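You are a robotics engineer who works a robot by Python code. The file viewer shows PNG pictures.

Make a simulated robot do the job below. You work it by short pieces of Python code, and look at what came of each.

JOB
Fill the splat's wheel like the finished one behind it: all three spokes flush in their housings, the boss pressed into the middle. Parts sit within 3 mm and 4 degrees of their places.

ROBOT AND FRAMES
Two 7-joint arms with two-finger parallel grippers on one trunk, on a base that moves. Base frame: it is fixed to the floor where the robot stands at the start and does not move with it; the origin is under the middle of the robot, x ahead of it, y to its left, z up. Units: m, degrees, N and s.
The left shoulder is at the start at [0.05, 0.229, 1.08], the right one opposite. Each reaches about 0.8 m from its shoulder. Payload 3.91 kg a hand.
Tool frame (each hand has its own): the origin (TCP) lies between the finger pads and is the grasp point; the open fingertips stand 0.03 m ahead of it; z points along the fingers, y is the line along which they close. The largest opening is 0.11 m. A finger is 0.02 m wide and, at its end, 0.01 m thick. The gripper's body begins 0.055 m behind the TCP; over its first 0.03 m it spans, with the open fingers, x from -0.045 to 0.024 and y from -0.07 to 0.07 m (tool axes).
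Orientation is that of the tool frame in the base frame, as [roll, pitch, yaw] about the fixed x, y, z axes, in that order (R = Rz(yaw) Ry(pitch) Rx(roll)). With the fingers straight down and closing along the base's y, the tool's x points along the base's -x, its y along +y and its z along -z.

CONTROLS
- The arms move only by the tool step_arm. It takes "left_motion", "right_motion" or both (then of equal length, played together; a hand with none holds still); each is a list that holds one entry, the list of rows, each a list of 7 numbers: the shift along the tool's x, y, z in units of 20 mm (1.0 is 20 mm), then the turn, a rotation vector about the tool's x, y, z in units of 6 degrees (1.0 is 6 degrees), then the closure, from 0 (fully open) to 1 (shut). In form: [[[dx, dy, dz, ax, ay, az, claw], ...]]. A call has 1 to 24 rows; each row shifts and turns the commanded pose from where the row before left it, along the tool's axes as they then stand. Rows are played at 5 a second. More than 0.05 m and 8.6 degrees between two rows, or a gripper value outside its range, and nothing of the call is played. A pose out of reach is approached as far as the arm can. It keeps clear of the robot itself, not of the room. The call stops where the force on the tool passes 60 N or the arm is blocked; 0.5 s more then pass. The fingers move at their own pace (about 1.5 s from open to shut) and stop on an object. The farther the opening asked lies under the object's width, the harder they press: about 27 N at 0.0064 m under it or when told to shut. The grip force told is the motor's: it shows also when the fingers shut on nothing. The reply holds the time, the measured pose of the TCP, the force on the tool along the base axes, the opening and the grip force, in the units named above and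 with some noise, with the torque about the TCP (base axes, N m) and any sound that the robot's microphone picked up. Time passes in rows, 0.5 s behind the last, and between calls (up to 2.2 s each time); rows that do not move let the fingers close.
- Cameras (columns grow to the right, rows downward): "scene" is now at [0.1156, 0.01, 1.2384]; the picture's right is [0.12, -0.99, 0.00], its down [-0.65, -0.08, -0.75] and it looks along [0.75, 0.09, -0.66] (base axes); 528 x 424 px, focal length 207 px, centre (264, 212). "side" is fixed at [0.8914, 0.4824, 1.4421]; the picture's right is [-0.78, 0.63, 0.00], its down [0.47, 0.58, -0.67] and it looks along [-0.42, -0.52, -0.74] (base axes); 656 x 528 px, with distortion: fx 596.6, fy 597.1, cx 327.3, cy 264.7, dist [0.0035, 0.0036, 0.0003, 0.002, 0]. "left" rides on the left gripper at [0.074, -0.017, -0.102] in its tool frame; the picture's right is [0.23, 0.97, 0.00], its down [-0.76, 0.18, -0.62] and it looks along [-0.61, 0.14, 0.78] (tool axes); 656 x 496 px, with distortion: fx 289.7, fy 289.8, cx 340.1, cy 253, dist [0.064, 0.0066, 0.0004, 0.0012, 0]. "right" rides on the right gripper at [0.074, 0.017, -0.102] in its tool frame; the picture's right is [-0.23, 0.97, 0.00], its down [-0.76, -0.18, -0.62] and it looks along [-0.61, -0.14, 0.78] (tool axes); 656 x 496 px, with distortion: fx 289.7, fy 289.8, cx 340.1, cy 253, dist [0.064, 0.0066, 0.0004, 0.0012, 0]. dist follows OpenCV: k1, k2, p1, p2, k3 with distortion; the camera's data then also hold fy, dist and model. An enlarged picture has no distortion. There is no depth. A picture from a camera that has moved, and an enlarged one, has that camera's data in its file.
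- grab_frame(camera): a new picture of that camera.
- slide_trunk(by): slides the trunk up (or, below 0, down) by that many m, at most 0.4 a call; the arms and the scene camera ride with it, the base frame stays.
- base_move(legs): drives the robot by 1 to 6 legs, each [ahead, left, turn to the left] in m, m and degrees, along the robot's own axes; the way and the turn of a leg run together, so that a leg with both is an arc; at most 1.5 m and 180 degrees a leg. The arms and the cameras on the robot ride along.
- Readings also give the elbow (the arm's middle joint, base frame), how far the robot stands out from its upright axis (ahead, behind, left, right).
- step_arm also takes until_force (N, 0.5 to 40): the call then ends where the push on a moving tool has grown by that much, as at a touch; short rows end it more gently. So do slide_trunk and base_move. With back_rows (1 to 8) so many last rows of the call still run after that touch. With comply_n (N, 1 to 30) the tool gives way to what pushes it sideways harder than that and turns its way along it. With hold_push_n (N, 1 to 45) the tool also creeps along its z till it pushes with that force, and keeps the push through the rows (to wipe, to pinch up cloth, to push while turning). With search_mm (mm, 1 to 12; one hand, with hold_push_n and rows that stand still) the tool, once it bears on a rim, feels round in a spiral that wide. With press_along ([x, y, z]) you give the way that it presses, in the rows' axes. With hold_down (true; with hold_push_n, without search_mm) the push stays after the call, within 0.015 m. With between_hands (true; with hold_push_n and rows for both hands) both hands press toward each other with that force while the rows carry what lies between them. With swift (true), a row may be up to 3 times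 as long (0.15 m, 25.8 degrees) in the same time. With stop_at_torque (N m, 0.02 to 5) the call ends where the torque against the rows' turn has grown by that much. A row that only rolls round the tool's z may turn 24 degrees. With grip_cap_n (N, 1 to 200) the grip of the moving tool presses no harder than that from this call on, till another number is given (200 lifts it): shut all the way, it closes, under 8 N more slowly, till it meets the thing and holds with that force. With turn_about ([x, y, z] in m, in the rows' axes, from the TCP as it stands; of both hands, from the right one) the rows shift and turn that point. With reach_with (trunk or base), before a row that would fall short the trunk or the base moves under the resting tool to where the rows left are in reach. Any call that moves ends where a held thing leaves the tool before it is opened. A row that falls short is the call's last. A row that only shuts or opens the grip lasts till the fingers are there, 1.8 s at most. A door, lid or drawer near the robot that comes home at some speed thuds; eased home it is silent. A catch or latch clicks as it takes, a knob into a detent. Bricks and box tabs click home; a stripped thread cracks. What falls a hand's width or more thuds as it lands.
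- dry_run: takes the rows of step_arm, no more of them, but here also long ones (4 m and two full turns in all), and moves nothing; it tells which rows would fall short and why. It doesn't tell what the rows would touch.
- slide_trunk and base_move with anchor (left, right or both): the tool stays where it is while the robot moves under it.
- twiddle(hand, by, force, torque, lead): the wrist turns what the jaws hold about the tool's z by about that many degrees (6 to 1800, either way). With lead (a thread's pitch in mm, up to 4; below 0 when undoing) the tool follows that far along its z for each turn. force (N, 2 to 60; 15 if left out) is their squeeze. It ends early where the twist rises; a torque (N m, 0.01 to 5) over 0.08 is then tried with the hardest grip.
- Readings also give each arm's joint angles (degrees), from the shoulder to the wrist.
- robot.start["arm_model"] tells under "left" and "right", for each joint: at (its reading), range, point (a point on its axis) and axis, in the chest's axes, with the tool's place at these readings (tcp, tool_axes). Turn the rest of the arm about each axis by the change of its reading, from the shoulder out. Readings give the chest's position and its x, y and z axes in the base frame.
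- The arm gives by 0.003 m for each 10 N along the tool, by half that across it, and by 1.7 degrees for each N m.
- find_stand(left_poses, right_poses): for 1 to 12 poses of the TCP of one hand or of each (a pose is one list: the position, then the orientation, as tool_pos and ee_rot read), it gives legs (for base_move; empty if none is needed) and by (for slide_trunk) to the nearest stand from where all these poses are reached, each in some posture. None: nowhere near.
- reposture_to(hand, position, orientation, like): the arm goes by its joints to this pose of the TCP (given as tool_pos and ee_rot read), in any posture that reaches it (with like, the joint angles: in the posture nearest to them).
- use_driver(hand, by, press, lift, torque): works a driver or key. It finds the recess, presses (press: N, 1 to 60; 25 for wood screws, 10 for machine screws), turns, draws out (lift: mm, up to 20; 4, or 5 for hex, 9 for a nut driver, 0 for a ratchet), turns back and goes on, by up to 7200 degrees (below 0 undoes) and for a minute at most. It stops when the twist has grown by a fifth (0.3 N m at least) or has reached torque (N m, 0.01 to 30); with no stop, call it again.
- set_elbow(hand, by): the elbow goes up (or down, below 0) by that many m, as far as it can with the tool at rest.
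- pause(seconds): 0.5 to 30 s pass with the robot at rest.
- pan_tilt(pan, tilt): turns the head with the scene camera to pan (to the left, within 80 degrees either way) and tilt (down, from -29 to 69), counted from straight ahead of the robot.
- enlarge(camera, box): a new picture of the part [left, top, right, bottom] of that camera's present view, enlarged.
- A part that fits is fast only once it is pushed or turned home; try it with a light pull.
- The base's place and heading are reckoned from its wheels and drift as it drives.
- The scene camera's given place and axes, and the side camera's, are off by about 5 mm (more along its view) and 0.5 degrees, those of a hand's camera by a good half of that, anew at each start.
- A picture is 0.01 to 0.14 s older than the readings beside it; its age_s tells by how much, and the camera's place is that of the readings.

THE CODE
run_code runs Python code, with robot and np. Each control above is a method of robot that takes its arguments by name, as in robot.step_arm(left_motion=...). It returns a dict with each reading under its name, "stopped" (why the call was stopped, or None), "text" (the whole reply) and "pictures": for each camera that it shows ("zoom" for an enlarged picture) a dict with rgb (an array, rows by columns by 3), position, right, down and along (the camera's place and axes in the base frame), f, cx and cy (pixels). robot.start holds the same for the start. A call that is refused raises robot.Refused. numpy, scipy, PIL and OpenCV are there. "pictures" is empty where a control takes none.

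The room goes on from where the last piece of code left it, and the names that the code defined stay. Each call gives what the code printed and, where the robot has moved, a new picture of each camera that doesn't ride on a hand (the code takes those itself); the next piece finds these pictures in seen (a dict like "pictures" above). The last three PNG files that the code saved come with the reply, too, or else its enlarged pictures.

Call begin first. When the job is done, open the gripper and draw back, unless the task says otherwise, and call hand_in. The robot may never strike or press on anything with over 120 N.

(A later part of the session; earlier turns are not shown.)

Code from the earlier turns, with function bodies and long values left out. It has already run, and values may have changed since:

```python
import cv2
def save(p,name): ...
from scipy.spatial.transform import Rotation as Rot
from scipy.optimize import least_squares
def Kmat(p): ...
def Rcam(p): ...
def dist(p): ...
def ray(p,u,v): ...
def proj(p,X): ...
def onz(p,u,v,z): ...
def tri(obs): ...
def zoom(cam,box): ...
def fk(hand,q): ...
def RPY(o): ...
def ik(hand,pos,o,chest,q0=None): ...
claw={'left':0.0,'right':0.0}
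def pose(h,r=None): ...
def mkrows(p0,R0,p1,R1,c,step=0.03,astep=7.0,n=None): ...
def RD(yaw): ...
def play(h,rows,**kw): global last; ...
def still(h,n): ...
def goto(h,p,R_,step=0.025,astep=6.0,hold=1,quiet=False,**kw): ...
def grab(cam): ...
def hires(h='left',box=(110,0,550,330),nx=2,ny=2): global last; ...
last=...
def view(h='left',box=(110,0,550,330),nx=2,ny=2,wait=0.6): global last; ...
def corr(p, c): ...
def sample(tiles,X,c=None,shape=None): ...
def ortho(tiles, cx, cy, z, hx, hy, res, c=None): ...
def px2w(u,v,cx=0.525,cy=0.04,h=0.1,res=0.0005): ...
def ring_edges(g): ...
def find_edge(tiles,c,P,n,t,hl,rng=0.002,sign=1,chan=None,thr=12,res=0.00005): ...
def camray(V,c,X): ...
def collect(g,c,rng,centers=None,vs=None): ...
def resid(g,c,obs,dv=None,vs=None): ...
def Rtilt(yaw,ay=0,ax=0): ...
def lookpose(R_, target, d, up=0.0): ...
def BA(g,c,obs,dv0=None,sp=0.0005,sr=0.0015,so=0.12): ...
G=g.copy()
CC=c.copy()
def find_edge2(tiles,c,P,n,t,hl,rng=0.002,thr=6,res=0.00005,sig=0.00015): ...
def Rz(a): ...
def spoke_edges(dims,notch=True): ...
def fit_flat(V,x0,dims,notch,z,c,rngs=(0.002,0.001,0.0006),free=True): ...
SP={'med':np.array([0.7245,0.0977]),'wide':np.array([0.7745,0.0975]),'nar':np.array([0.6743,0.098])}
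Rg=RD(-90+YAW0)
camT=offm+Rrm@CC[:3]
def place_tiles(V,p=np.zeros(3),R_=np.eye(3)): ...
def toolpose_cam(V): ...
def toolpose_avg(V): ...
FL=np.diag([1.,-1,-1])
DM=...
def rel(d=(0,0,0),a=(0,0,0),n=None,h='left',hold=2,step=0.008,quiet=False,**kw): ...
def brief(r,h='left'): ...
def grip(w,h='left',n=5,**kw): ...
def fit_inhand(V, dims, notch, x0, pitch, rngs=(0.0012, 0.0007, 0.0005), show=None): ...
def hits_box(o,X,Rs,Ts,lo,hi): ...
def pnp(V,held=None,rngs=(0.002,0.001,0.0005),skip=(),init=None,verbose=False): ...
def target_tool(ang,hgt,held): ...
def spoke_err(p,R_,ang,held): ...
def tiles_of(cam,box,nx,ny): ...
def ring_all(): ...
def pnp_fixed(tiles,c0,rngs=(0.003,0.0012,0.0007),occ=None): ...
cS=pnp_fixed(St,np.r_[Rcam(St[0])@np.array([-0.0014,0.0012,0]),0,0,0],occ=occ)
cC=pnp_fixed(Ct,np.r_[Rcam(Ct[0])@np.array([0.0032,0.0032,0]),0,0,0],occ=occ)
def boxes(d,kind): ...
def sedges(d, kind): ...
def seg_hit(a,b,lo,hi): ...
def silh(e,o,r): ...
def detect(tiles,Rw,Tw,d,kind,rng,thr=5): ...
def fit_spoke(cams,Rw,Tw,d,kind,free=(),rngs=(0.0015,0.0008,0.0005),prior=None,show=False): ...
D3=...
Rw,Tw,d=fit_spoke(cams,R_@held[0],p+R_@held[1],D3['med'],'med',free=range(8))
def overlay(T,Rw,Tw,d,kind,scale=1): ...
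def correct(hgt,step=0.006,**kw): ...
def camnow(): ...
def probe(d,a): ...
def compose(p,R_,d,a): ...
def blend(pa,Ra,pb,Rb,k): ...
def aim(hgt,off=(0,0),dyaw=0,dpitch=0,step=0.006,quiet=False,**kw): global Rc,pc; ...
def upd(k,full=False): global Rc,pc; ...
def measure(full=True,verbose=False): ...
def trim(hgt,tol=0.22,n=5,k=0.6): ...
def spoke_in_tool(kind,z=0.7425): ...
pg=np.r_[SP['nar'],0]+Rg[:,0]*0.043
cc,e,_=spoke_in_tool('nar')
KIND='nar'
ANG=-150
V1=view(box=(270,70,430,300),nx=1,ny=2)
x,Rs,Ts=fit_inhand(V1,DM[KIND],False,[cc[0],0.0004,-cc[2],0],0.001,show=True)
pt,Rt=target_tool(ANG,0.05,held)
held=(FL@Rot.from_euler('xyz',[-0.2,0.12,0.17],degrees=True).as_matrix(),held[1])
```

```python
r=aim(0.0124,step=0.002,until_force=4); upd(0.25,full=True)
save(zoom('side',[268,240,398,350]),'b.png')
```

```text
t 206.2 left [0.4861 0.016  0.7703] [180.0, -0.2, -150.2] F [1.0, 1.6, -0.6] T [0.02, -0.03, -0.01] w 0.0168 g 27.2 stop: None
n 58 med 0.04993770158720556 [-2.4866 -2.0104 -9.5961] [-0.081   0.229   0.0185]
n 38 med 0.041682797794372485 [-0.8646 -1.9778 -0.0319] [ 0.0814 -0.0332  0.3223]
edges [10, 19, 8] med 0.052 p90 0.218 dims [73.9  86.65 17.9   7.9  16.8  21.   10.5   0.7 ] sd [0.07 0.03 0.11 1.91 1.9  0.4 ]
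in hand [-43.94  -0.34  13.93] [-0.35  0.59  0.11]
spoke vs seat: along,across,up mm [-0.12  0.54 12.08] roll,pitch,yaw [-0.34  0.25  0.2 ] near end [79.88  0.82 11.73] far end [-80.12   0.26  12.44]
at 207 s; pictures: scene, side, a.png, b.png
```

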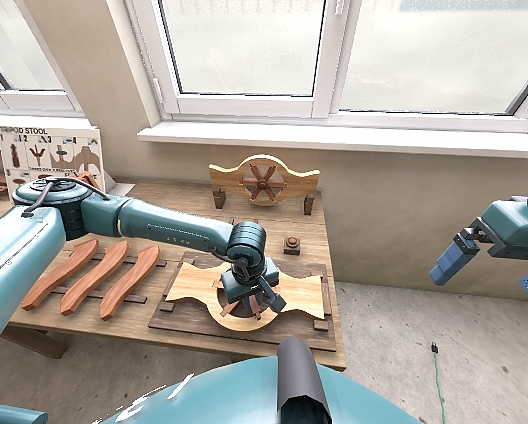

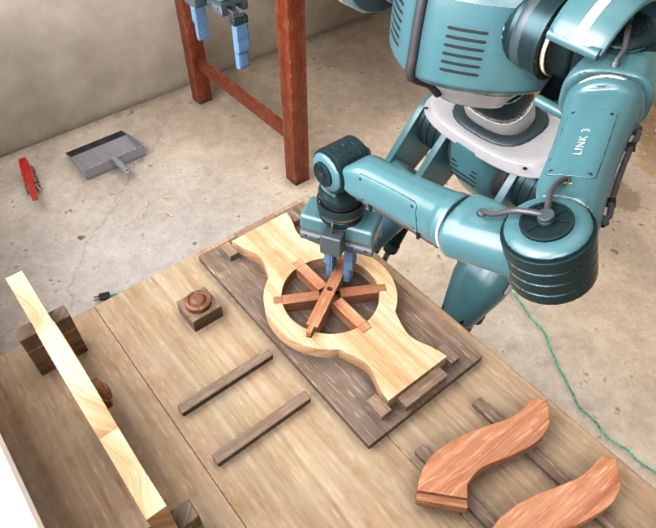

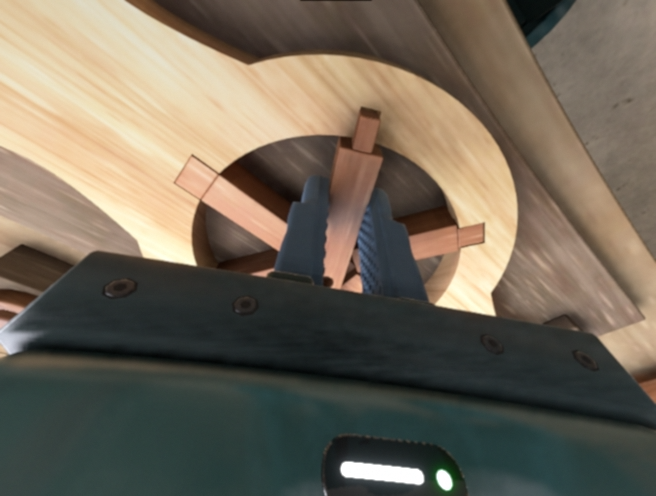

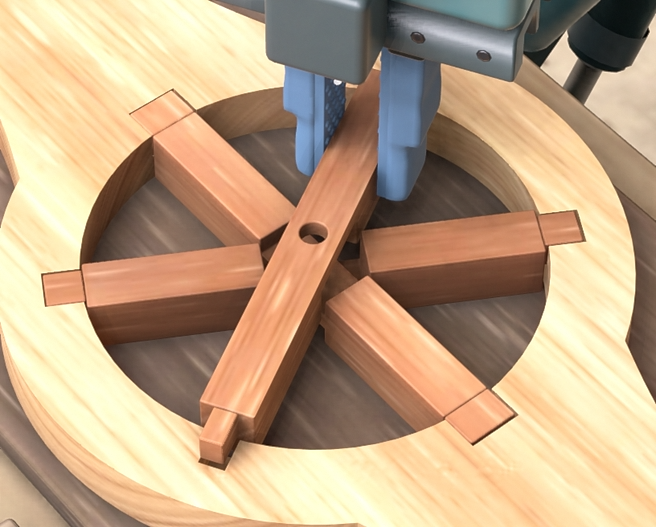

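```python
held=(FL@Rot.from_euler('xyz',[-0.25,0.3,0.12],degrees=True).as_matrix(),np.array([-0.0438,-0.00038,0.01386]))
r=aim(0.0118,step=0.002,until_force=4); upd(0.25)
r=aim(0.006,step=0.001,until_force=4); upd(0.2,full=True)
save(zoom('side',[268,240,398,350]),'b.png')
```

```text
t 207.6 left [0.486  0.0161 0.7703] [180.0, -0.2, -150.1] F [1.4, 0.5, 0.0] T [0.02, -0.03, 0.04] w 0.0168 g 26.2 stop: None
spoke vs seat: along,across,up mm [ 0.02  0.58 12.15] roll,pitch,yaw [-0.26 -0.02  0.19] near end [80.02  0.84 12.18] far end [-79.98   0.31  12.12]
t 209.8 left [0.4853 0.0167 0.7642] [180.0, -0.3, -150.2] F [-0.1, 0.2, -0.5] T [0.02, 0.01, -0.03] w 0.0168 g 26.6 stop: None
n 58 med 0.04907573153064489 [-2.4734 -1.8613 -9.53  ] [-0.0719  0.2295  0.02  ]
n 40 med 0.049975876964425084 [-0.8546 -2.8905  0.1027] [-0.0016 -0.0555  0.2671]
edges [11, 15, 8] med 0.029 p90 0.227 dims [73.9  86.65 17.9   7.9  16.8  21.   10.5   0.7 ] sd [0.07 0.05 0.18 1.9  3.03 0.82]
in hand [-43.79  -0.26  13.33] [-0.24  0.4   0.12]
spoke vs seat: along,across,up mm [-0.01  0.08  6.87] roll,pitch,yaw [-0.28 -0.01  0.13] near end [79.99  0.25  6.88] far end [-80.01  -0.1    6.86]
at 210 s; pictures: scene, side, a.png, b.png
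```

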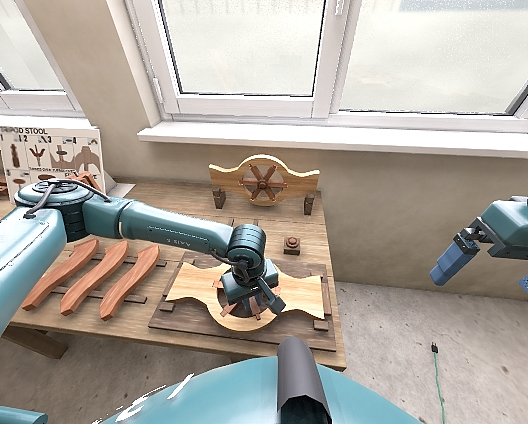

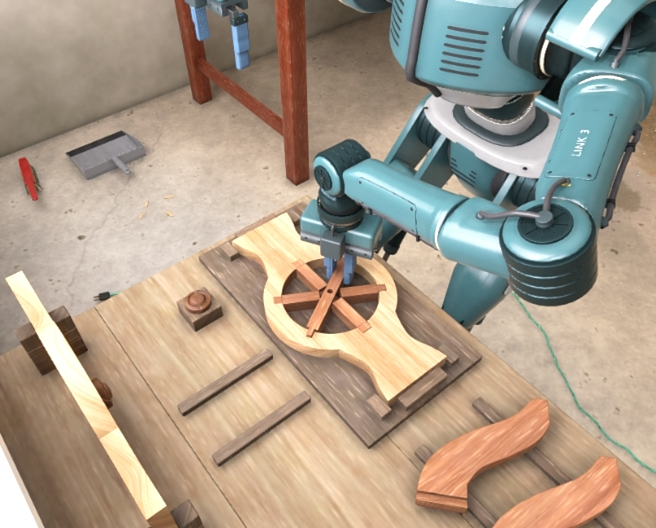

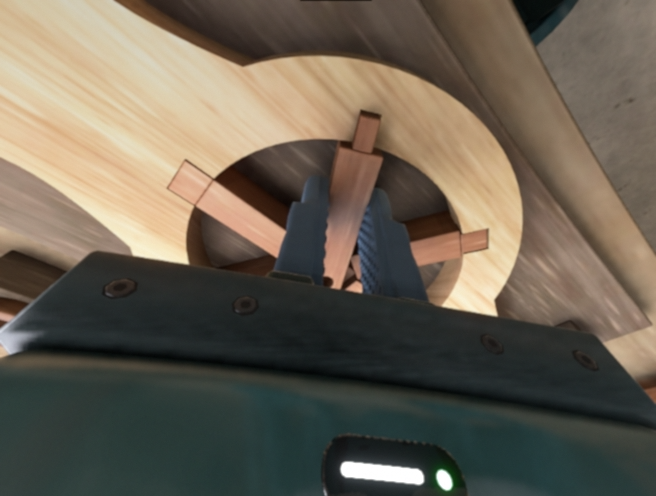

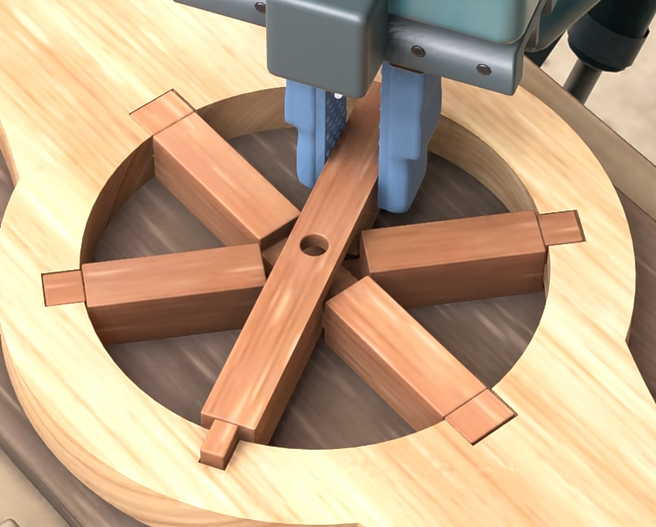

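```python
held=(held[0],np.array([-0.0438,-0.00038,0.01386]))
r=aim(-0.003,step=0.001,until_force=6); upd(0.2,full=False); brief(last)
save(zoom('side',[268,240,398,350]),'b.png')
```

```text
t 212.8 left [0.4857 0.0174 0.7568] [180.0, -0.1, -150.2] F [-0.3, 0.7, 1.4] T [0.07, -0.09, 0.01] w 0.0168 g 27.1 stop: stopped in row 10 (left hand): the force on the tool changed by as much as was asked; the commanded pose now lies on the row's line, as far along as the tool got
    ["stopped in row 10 (left hand): the force on the tool changed by as much as was asked; the commanded pose now lies on the row's line, as far along as the tool got"]
spoke vs seat: along,across,up mm [0.02 0.14 0.17] roll,pitch,yaw [-0.26  0.21  0.15] near end [80.01  0.34 -0.11] far end [-79.98  -0.07   0.46]
t 213.3 left [0.4857 0.0174 0.7568] [180.0, -0.1, -150.2] F [-1.0, 0.5, -0.3] T [0.06, -0.07, -0.06] w 0.0168 g 27.8 stop: None
at 213 s; pictures: scene, side, a.png, b.png
```

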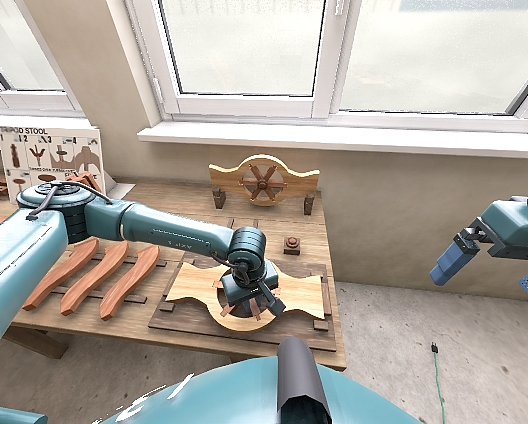

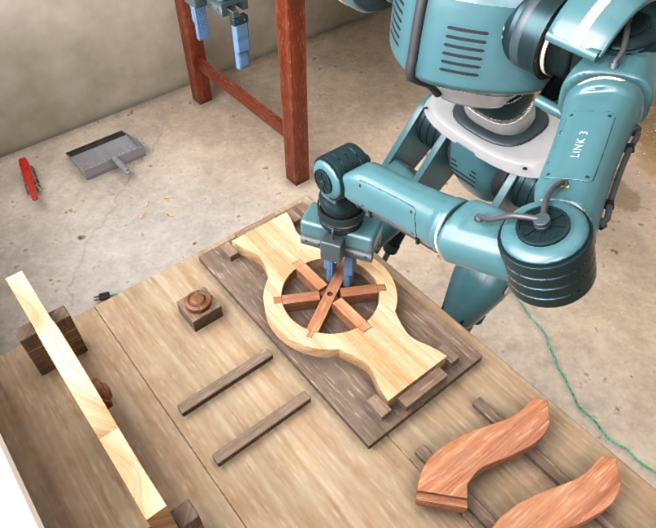

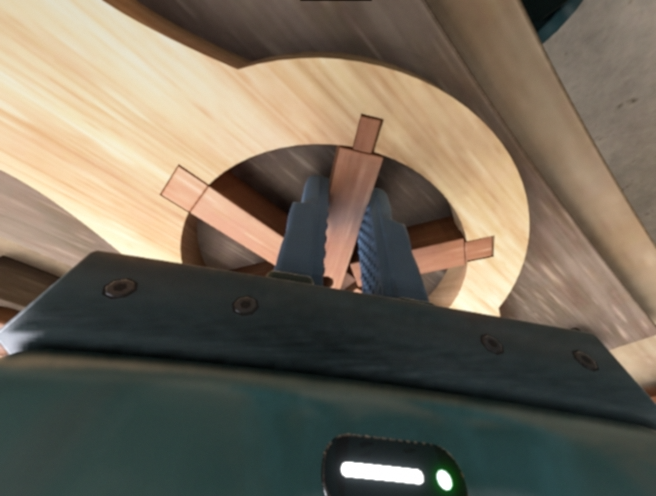

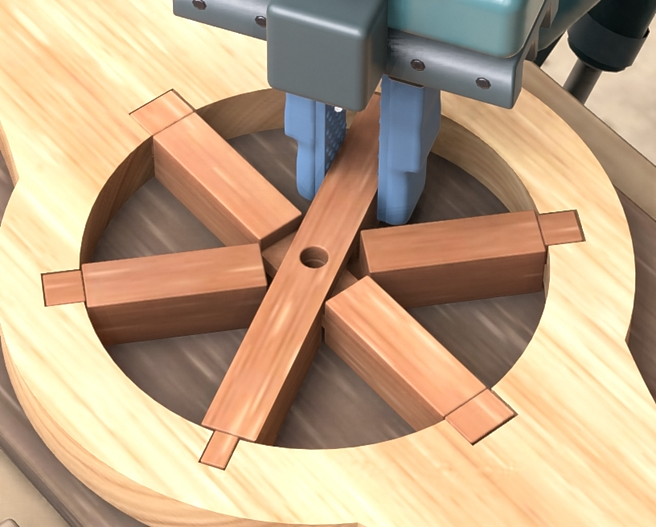

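```python
grip(0.026,n=4); rel([0,0,-0.06],step=0.01)
claw['left']=1-0.07/0.11
Rv=Rtilt(-90,20,0); pv=G[:3]+[0,0,0.19]-Rv@camT
print(pv); goto('left',pv,Rv,hold=3)
V=view(box=(130,0,560,300),nx=3,ny=2,wait=0.5); p,R_=pnp(V,None,verbose=True); tl=place_tiles(V,p,R_); print(tl[0]['position'])
uv=proj(corr(V['full'],CC),G[:3])[0]
zz=zoom('left',[int(uv[0]-50),int(uv[1]-40),int(uv[0]+50),int(uv[1]+40)]); tz=place_tiles({'tiles':[zz]},p,R_)
im=ortho(tz,G[0],G[1],G[2],0.012,0.012,0.00004); cv2.drawMarker(im,(300,300),(0,255,0),cv2.MARKER_CROSS,30); save(im,'a.png')
save(ortho(tl,G[0],G[1],G[2],0.1,0.1,0.00025),'b.png')
```

```text
t 214.5 left [0.4859 0.0175 0.757 ] [-179.8, 0.0, -150.4] F [-0.6, 0.9, 0.2] T [0.0, 0.01, -0.01] w 0.0255 g 0.0 stop: None
t 216.2 left [0.4846 0.0177 0.8172] [-179.8, 0.0, -150.4] F [0.2, -0.7, 0.7] T [0.01, 0.0, 0.0] w 0.0255 g 0.1 stop: None
[0.5069 0.0681 0.8141]
t 219.1 left [0.5083 0.0688 0.8158] [179.9, -20.2, -90.0] F [-0.1, 1.1, -0.7] T [0.0, 0.01, -0.01] w 0.0702 g 0.1 stop: None
pnp n 54 med 0.04248776436089345 dp vs readings [-0.3385 -0.3365 -0.9635] [-0.0295 -0.008   0.0058] sd [0.076  0.0809 0.0323 0.7702 0.6769 0.3319]
[0.5258 0.039  0.9325]
at 220 s; pictures: scene, side, a.png, b.png
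```

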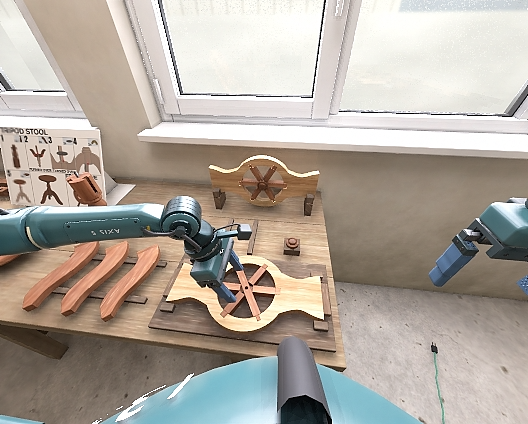

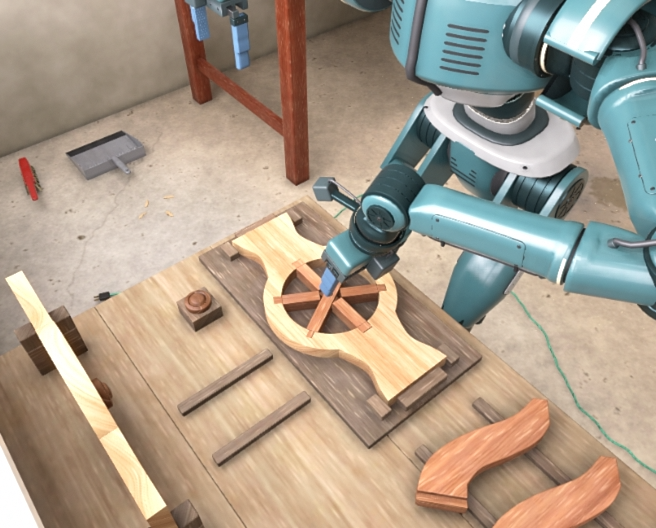

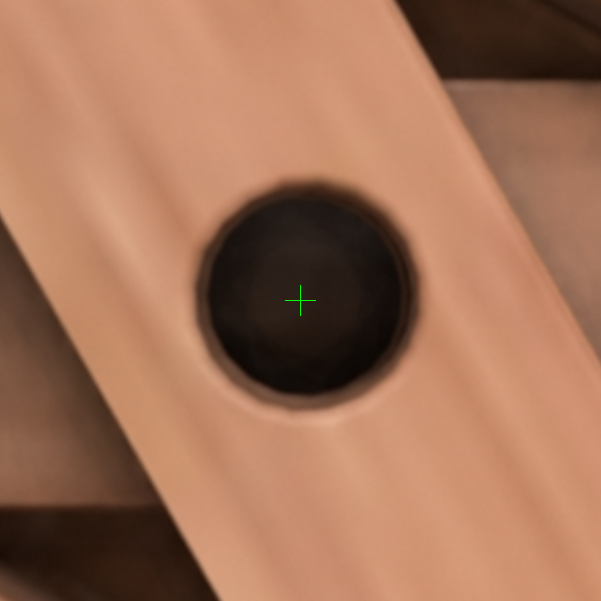

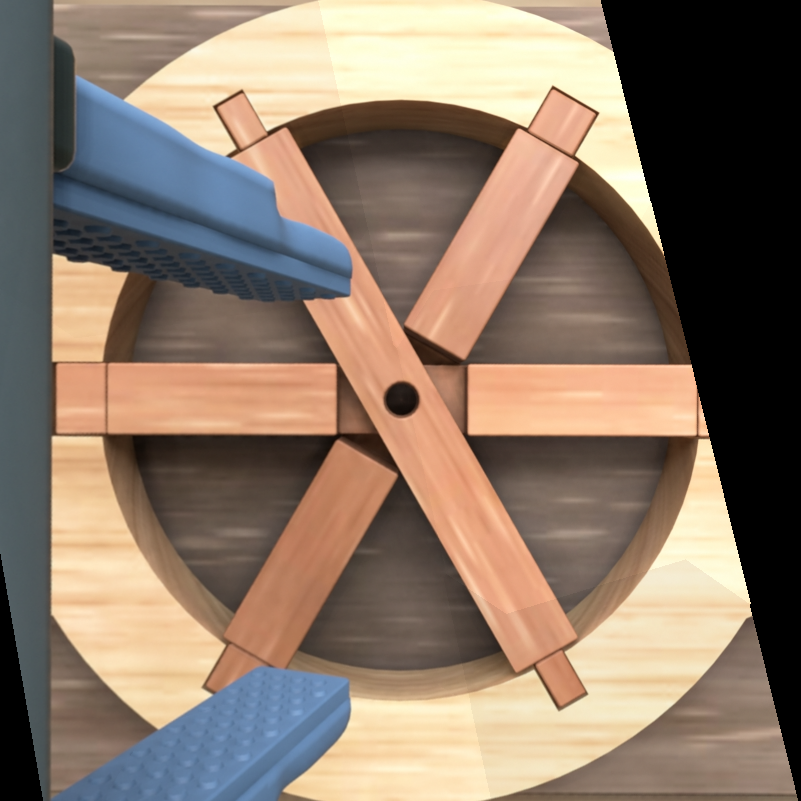

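```python
HOLE=G[:3]+np.array([0.00016,-0.00032,0])
goto('left',[0.55,0.04,0.85],-90)
goto('left',[0.687,-0.074,0.84],-90,hold=2)
bv=[view(box=(260,70,420,230),nx=1,ny=1)]
goto('left',[0.687,-0.074,0.82],-150,hold=2)
bv.append(view(box=(260,70,420,230),nx=1,ny=1))
save(np.hstack([v['tiles'][0]['rgb'] for v in bv]),'a.png')
goto('left',[0.60,0.02,0.87],-90,hold=2)
Zb=corr(zoom('side',[165,275,235,345]),cS); Zb2=corr(zoom('scene',[272,228,312,262]),cC)
save(Zb,'b.png'); save(Zb2,'c.png')
```

```text
t 221.0 left [0.5488 0.0387 0.8484] [179.9, 0.3, -90.0] F [-0.3, 0.1, -0.2] T [0.03, 0.03, -0.01] w 0.0702 g 0.1 stop: None
t 223.1 left [ 0.6866 -0.0741  0.8401] [179.7, -0.1, -90.0] F [0.2, 0.7, 0.9] T [0.01, -0.04, 0.01] w 0.0702 g 0.1 stop: None
t 226.3 left [ 0.6885 -0.074   0.8196] [-179.9, 0.0, -150.1] F [-0.6, 0.6, -1.4] T [-0.02, -0.03, 0.04] w 0.0702 g 0.1 stop: None
t 229.6 left [0.5996 0.0209 0.8701] [-179.9, -0.3, -89.6] F [-0.3, -0.7, -0.4] T [0.01, -0.03, 0.01] w 0.0702 g 0.0 stop: None
at 230 s; pictures: scene, side, a.png, b.png, c.png
```

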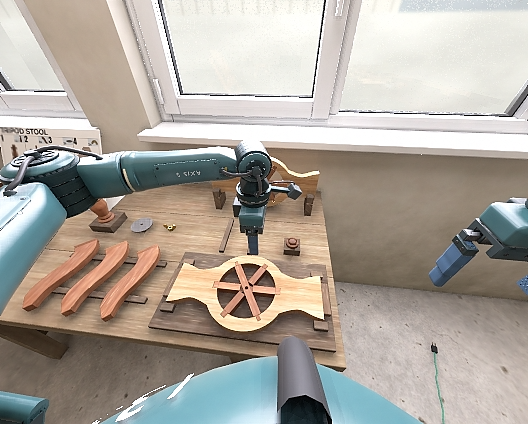

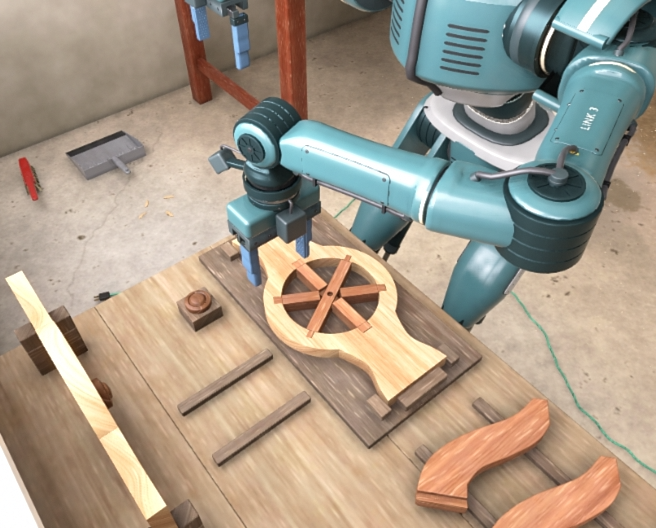

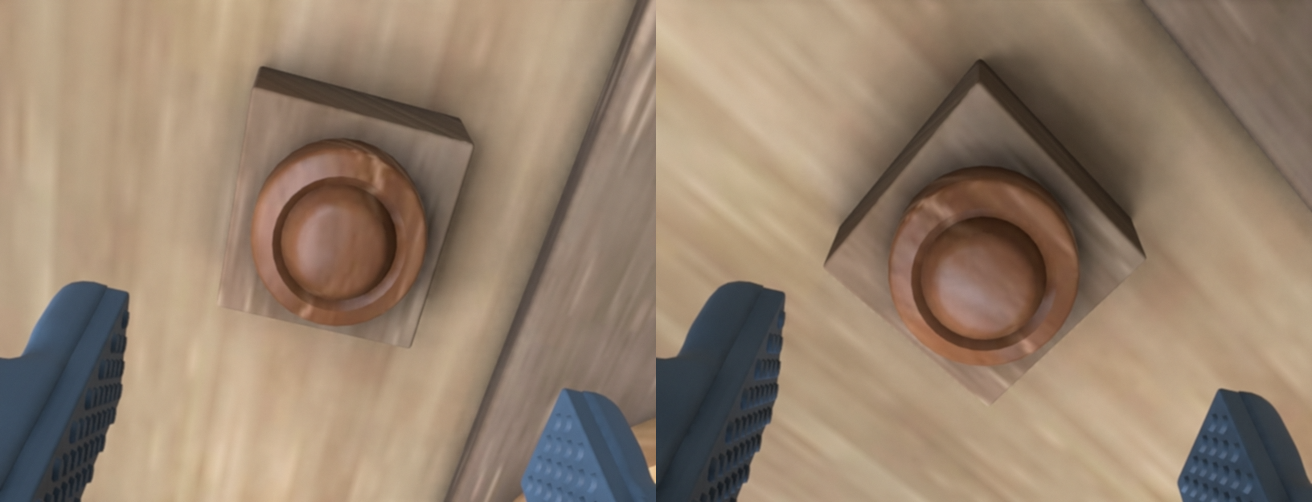

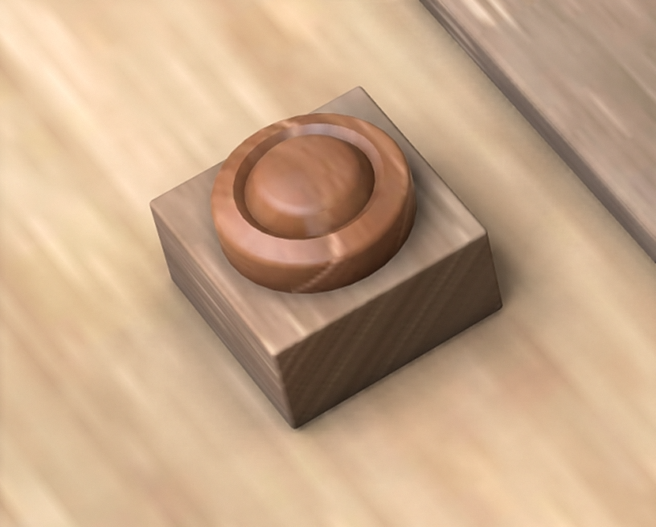

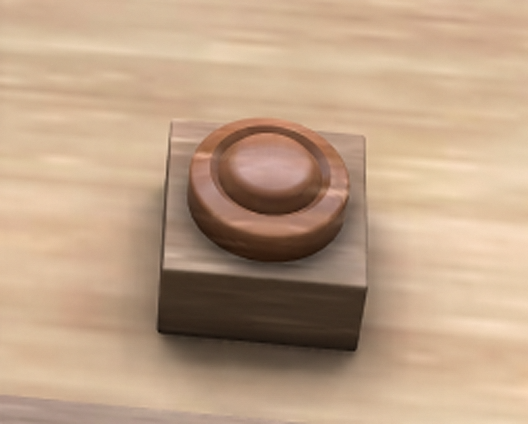

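```python
b0=place_tiles(bv[0],*toolpose_avg(bv[0]))[0]; b1=place_tiles(bv[1],*toolpose_avg(bv[1]))[0]
cs=[]
for a,b,s_ in [((253,86),(168,266),(150,204)),((473,144),(323,80),(360,86)),((411,348),(490,259),(487,233)),((218,305),(333,405),(275,357))]:
    X,e=tri([(b0,*a),(b1,*b),(Zb,*s_)]); cs.append(X); print(X,e)
print(np.mean(cs,0))
X,e=tri([(b0,335,238),(b1,323,285),(Zb,304,181)]); print('groove',X,e); BO=X
zb=np.mean(cs,0)[2]
save(np.vstack([np.hstack([ortho([t],BO[0],BO[1],z,0.025,0.025,0.000125) for t in (b0,b1,Zb)]) for z in (BO[2],zb)]),'a.png')
```

```text
[ 0.713  -0.1018  0.7345] [0.7, 0.1, 0.6]
[ 0.6635 -0.1017  0.7349] [0.6, 0.2, 0.7]
[ 0.6638 -0.0521  0.7352] [1.1, 0.2, 0.9]
[ 0.7131 -0.0522  0.7347] [0.9, 0.2, 0.7]
[ 0.6884 -0.0769  0.7348]
groove [ 0.6894 -0.0778  0.7465] [0.6, 0.4, 0.4]
at 230 s; pictures: a.png
```

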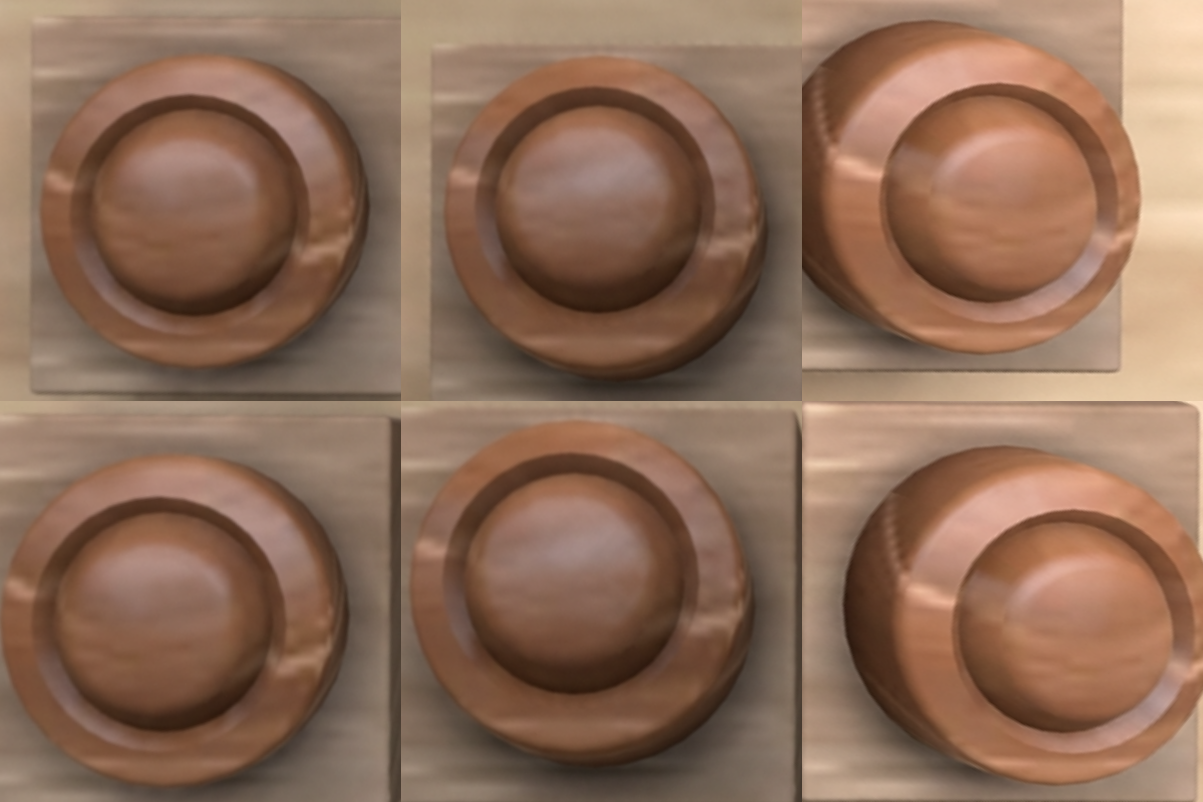

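```python
BO=np.array([0.6885,-0.077,0.7465])
def fit_circle(tiles,c,r,rngs=(0.002,0.001,0.0006),sign=1,fixr=False):
    c=np.array(c,float)
    for rng in rngs:
        pts=[]
        for a in np.radians(np.arange(0,360,10)):
            n=np.array([np.cos(a),np.sin(a),0]); t=np.array([-n[1],n[0],0])
            f=find_edge(tiles,None,c+n*r,n,t,0.0008,rng,sign=sign,thr=5)
            if f: pts.append(f[0][:2])
        pts=np.array(pts)
        s=least_squares(lambda y:np.r_[(np.linalg.norm(pts-y[:2],axis=1)-y[2])*1000,(y[2]-r)*(1e5 if fixr else 100)],np.r_[c[:2],r],loss='cauchy',f_scale=0.08,x_scale=0.001)
        c[:2]=s.x[:2]; r=s.x[2]
    return c,r,len(pts),np.median(np.abs(s.fun[:-1]))
for t in (b0,b1,Zb): print(fit_circle([t],BO,0.015))
def boss_in_tool(zt):
    V=view(box=(260,110,420,270),nx=1,ny=1,wait=0.5); tl=place_tiles(V,R_=FL)
    p,R_=toolpose_avg(V); c0=FL@(R_.T@(BO-p)) if zt is None else zt
    c,r,n,m=fit_circle(tl,c0,0.015); print('boss in tool',FL@c*1000,'r',r*1000,n,m,'tool',p)
    save(ortho(tl,0,0,c[2],0.035,0.035,0.0001),'a.png'); return FL@c,r,V
claw['left']=1-0.06/0.11
goto('left',[BO[0],BO[1],0.83],Rg)
goto('left',[BO[0],BO[1],0.79],Rg,step=0.01,until_force=5)
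bc,br,V=boss_in_tool(None)
```

```text
(array([ 0.6876, -0.0766,  0.7465]), np.float64(0.015004775889206422), 22, np.float64(0.0021713472001267525))
(array([ 0.6886, -0.0771,  0.7465]), np.float64(0.014999811557622141), 22, np.float64(0.005655222638876328))
(array([ 0.6891, -0.0774,  0.7465]), np.float64(0.014923595406710774), 23, np.float64(0.004945190754144374))
t 231.4 left [ 0.6875 -0.0788  0.8298] [179.8, -0.1, -90.6] F [0.6, -0.1, 0.4] T [0.01, -0.01, -0.03] w 0.0601 g 0.0 stop: None
t 233.4 left [ 0.6892 -0.0766  0.7904] [-179.7, 0.0, -90.1] F [0.0, -0.3, 0.3] T [0.0, -0.01, 0.03] w 0.0601 g 0.0 stop: None
boss in tool [ 0.3681  0.8481 43.9206] r 15.055168595372168 23 0.009779187947910398 tool [ 0.6893 -0.0761  0.7904]
at 234 s; pictures: scene, side, a.png
```

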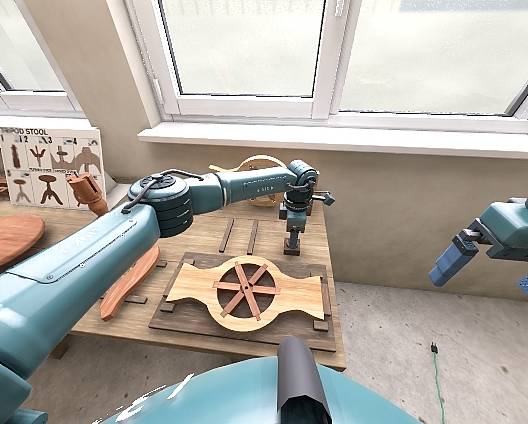

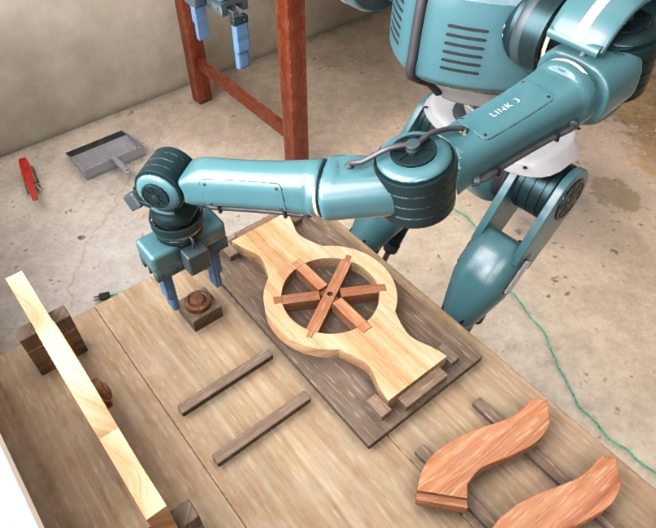

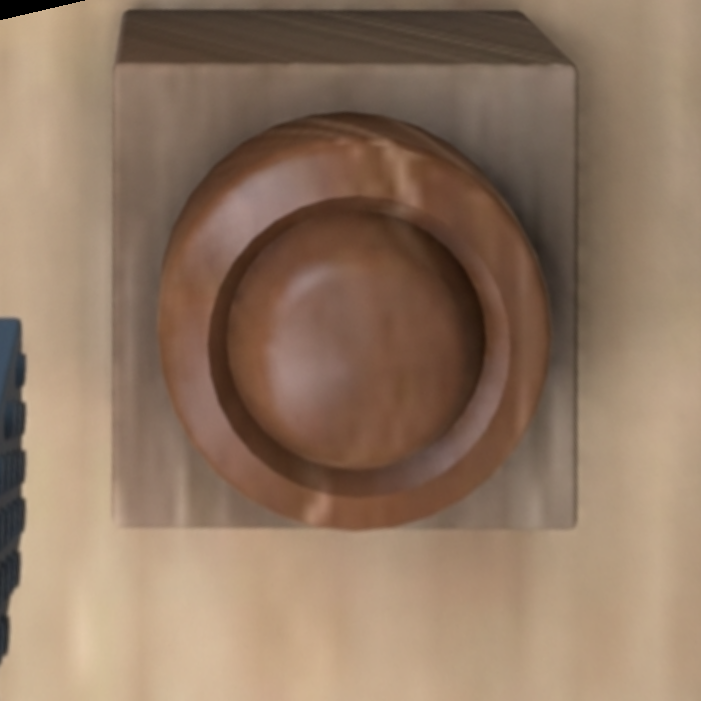

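```python
r=rel([bc[0],bc[1]+0.0003,0.0233],step=0.005,until_force=4)
bc,br,V=boss_in_tool(None); print('groove depth by scale',(bc[2]-camT[2])*0.015/br+camT[2])
grip(0.045,n=3)
save(zoom('side',[160,265,240,340]),'b.png')
```

```text
t 235.5 left [ 0.6889 -0.0757  0.7679] [-179.7, 0.0, -90.1] F [-0.3, 0.0, 0.1] T [0.03, 0.05, -0.01] w 0.0601 g 0.1 stop: None
boss in tool [ 0.2708  0.2788 20.6457] r 15.048612878552161 24 0.012451015016325118 tool [ 0.6885 -0.0754  0.7671]
groove depth by scale 0.02025078073178177
t 237.0 left [ 0.6884 -0.0764  0.7666] [-179.9, 0.4, -90.1] F [0.9, 0.2, -0.2] T [0.01, 0.01, 0.01] w 0.0452 g 0.1 stop: None
at 237 s; pictures: scene, side, a.png, b.png
```

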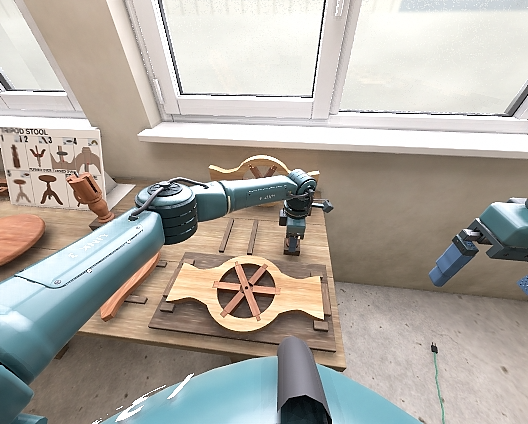

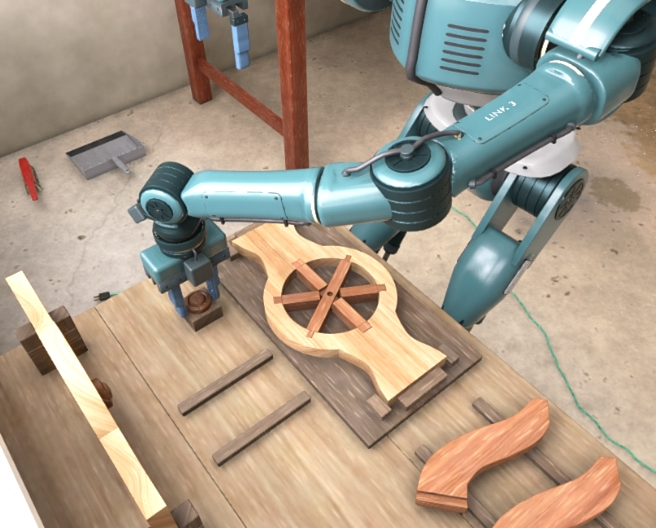

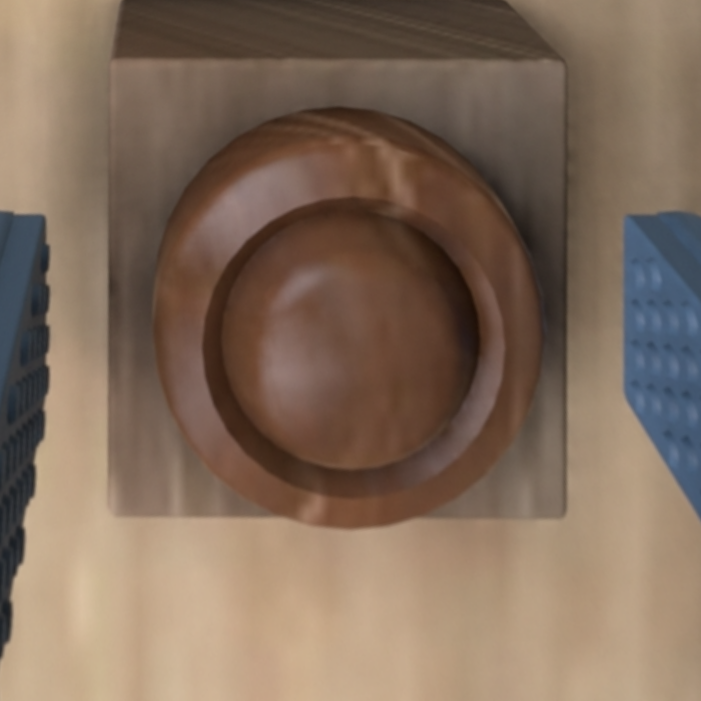

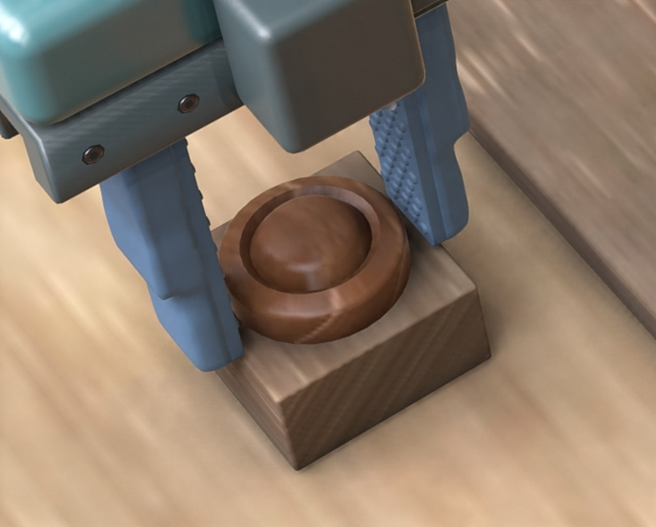

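```python
grip(0.0,n=5)
bc0,br,V=boss_in_tool(np.array([0,0,-0.0202])); print('depth',(bc0[2]-camT[2])*0.015/br+camT[2])
r=rel([0,0,-0.045],step=0.003,until_force=10)
bc1,br,V=boss_in_tool(np.array([0,0,-0.0202])); print('depth',(bc1[2]-camT[2])*0.015/br+camT[2])
save(zoom('side',[150,230,250,340]),'b.png'); save(zoom('scene',[268,212,318,262]),'c.png')
```

```text
t 238.4 left [ 0.6884 -0.0764  0.7666] [-179.7, 0.3, -90.1] F [0.4, 0.2, -0.2] T [0.02, 0.01, -0.01] w 0.0386 g 26.9 stop: None
boss in tool [-0.1011 -0.2693 20.2   ] r 15.055826108351416 22 0.014662650582157079 tool [ 0.6885 -0.0762  0.7653]
depth 0.019748399840357728
t 242.5 left [ 0.688  -0.0765  0.8123] [-179.8, 0.3, -90.1] F [0.0, -0.3, 0.4] T [-0.01, -0.01, -0.06] w 0.0386 g 27.4 stop: None
boss in tool [-0.1052 -0.2506 20.2   ] r 15.057218367984397 23 0.0011423949758029156 tool [ 0.6886 -0.0764  0.8118]
depth 0.019737180082755365
at 243 s; pictures: scene, side, a.png, b.png, c.png
```

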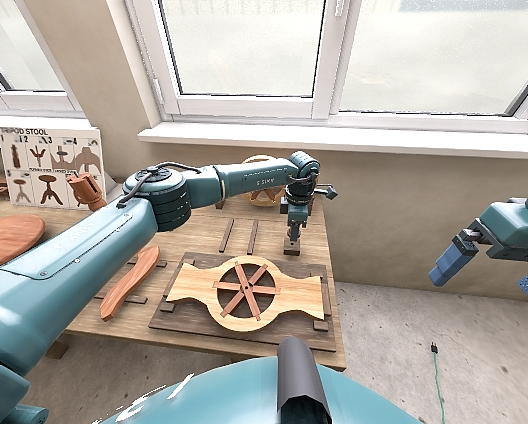

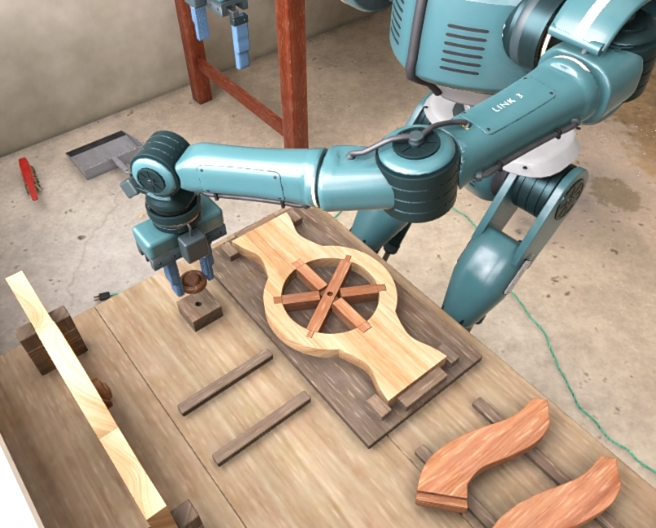

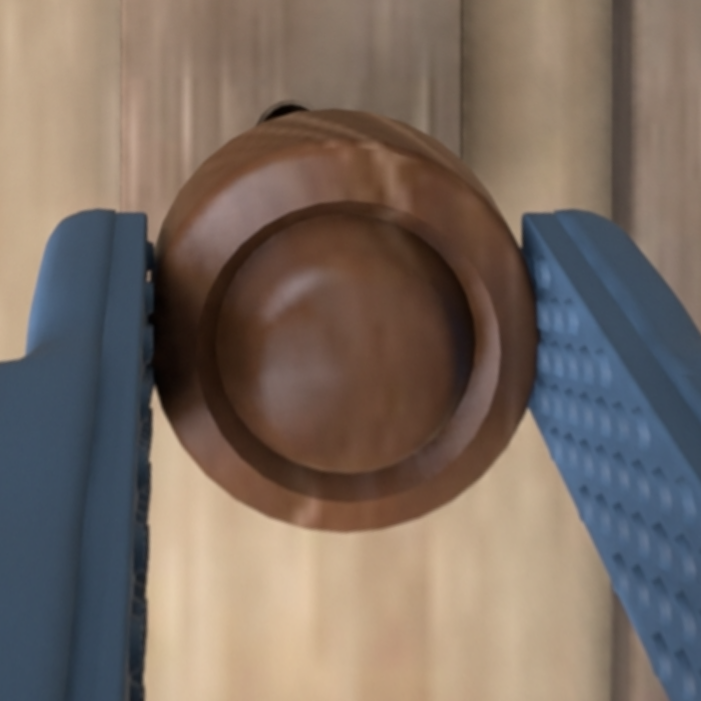

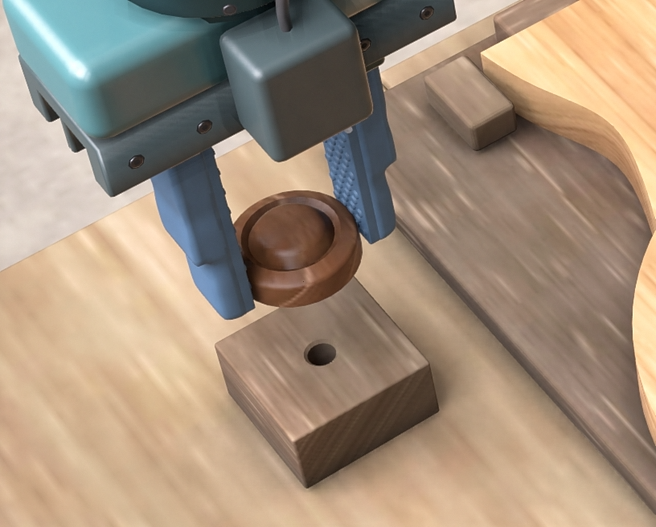

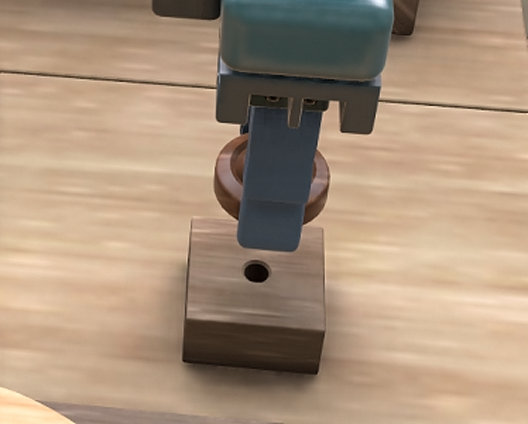

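```python
goto('left',[0.60,0.0,0.85],Rg)
Rv=Rtilt(-120,-42,0); p0,R0=pose('left')
print(robot.dry_run(left_motion=[mkrows(p0,R0,[0.58,0.05,0.86],Rv,claw['left'],n=12)])['text'])
goto('left',[0.58,0.05,0.86],Rv,astep=5,hold=3)
V=view(box=(260,110,420,270),nx=1,ny=1,wait=0.5); p,R_=toolpose_avg(V)
uv=proj(corr(grab('side'),cS),p+R_@np.array([0,0,0.03]))[0]
Zp=corr(zoom('side',[int(uv[0]-45),int(uv[1]-36),int(uv[0]+45),int(uv[1]+36)]),cS)
im=Zp['rgb'].copy()
for z in np.arange(0.0315,0.06,0.005):
    q=proj(Zp,p+R_@np.array([0,0,z]))[0]; cv2.circle(im,(int(q[0]),int(q[1])),2,(0,255,0),-1)
save(np.hstack([Zp['rgb'],im]),'a.png'); print(Zp['f'],np.linalg.norm(Zp['position']-p))
```

```text
t 244.5 left [0.5992 0.0008 0.8495] [179.9, -0.1, -90.2] F [0.7, -0.4, -0.2] T [0.02, 0.0, -0.05] w 0.0386 g 26.7 stop: None
every row is in reach
t 247.4 left [0.5813 0.0484 0.8604] [180.0, 42.0, -120.1] F [0.2, 0.5, -0.4] T [0.02, -0.01, 0.01] w 0.0386 g 26.8 stop: None
4347.3 0.7976378191917891
at 248 s; pictures: scene, side, a.png
```

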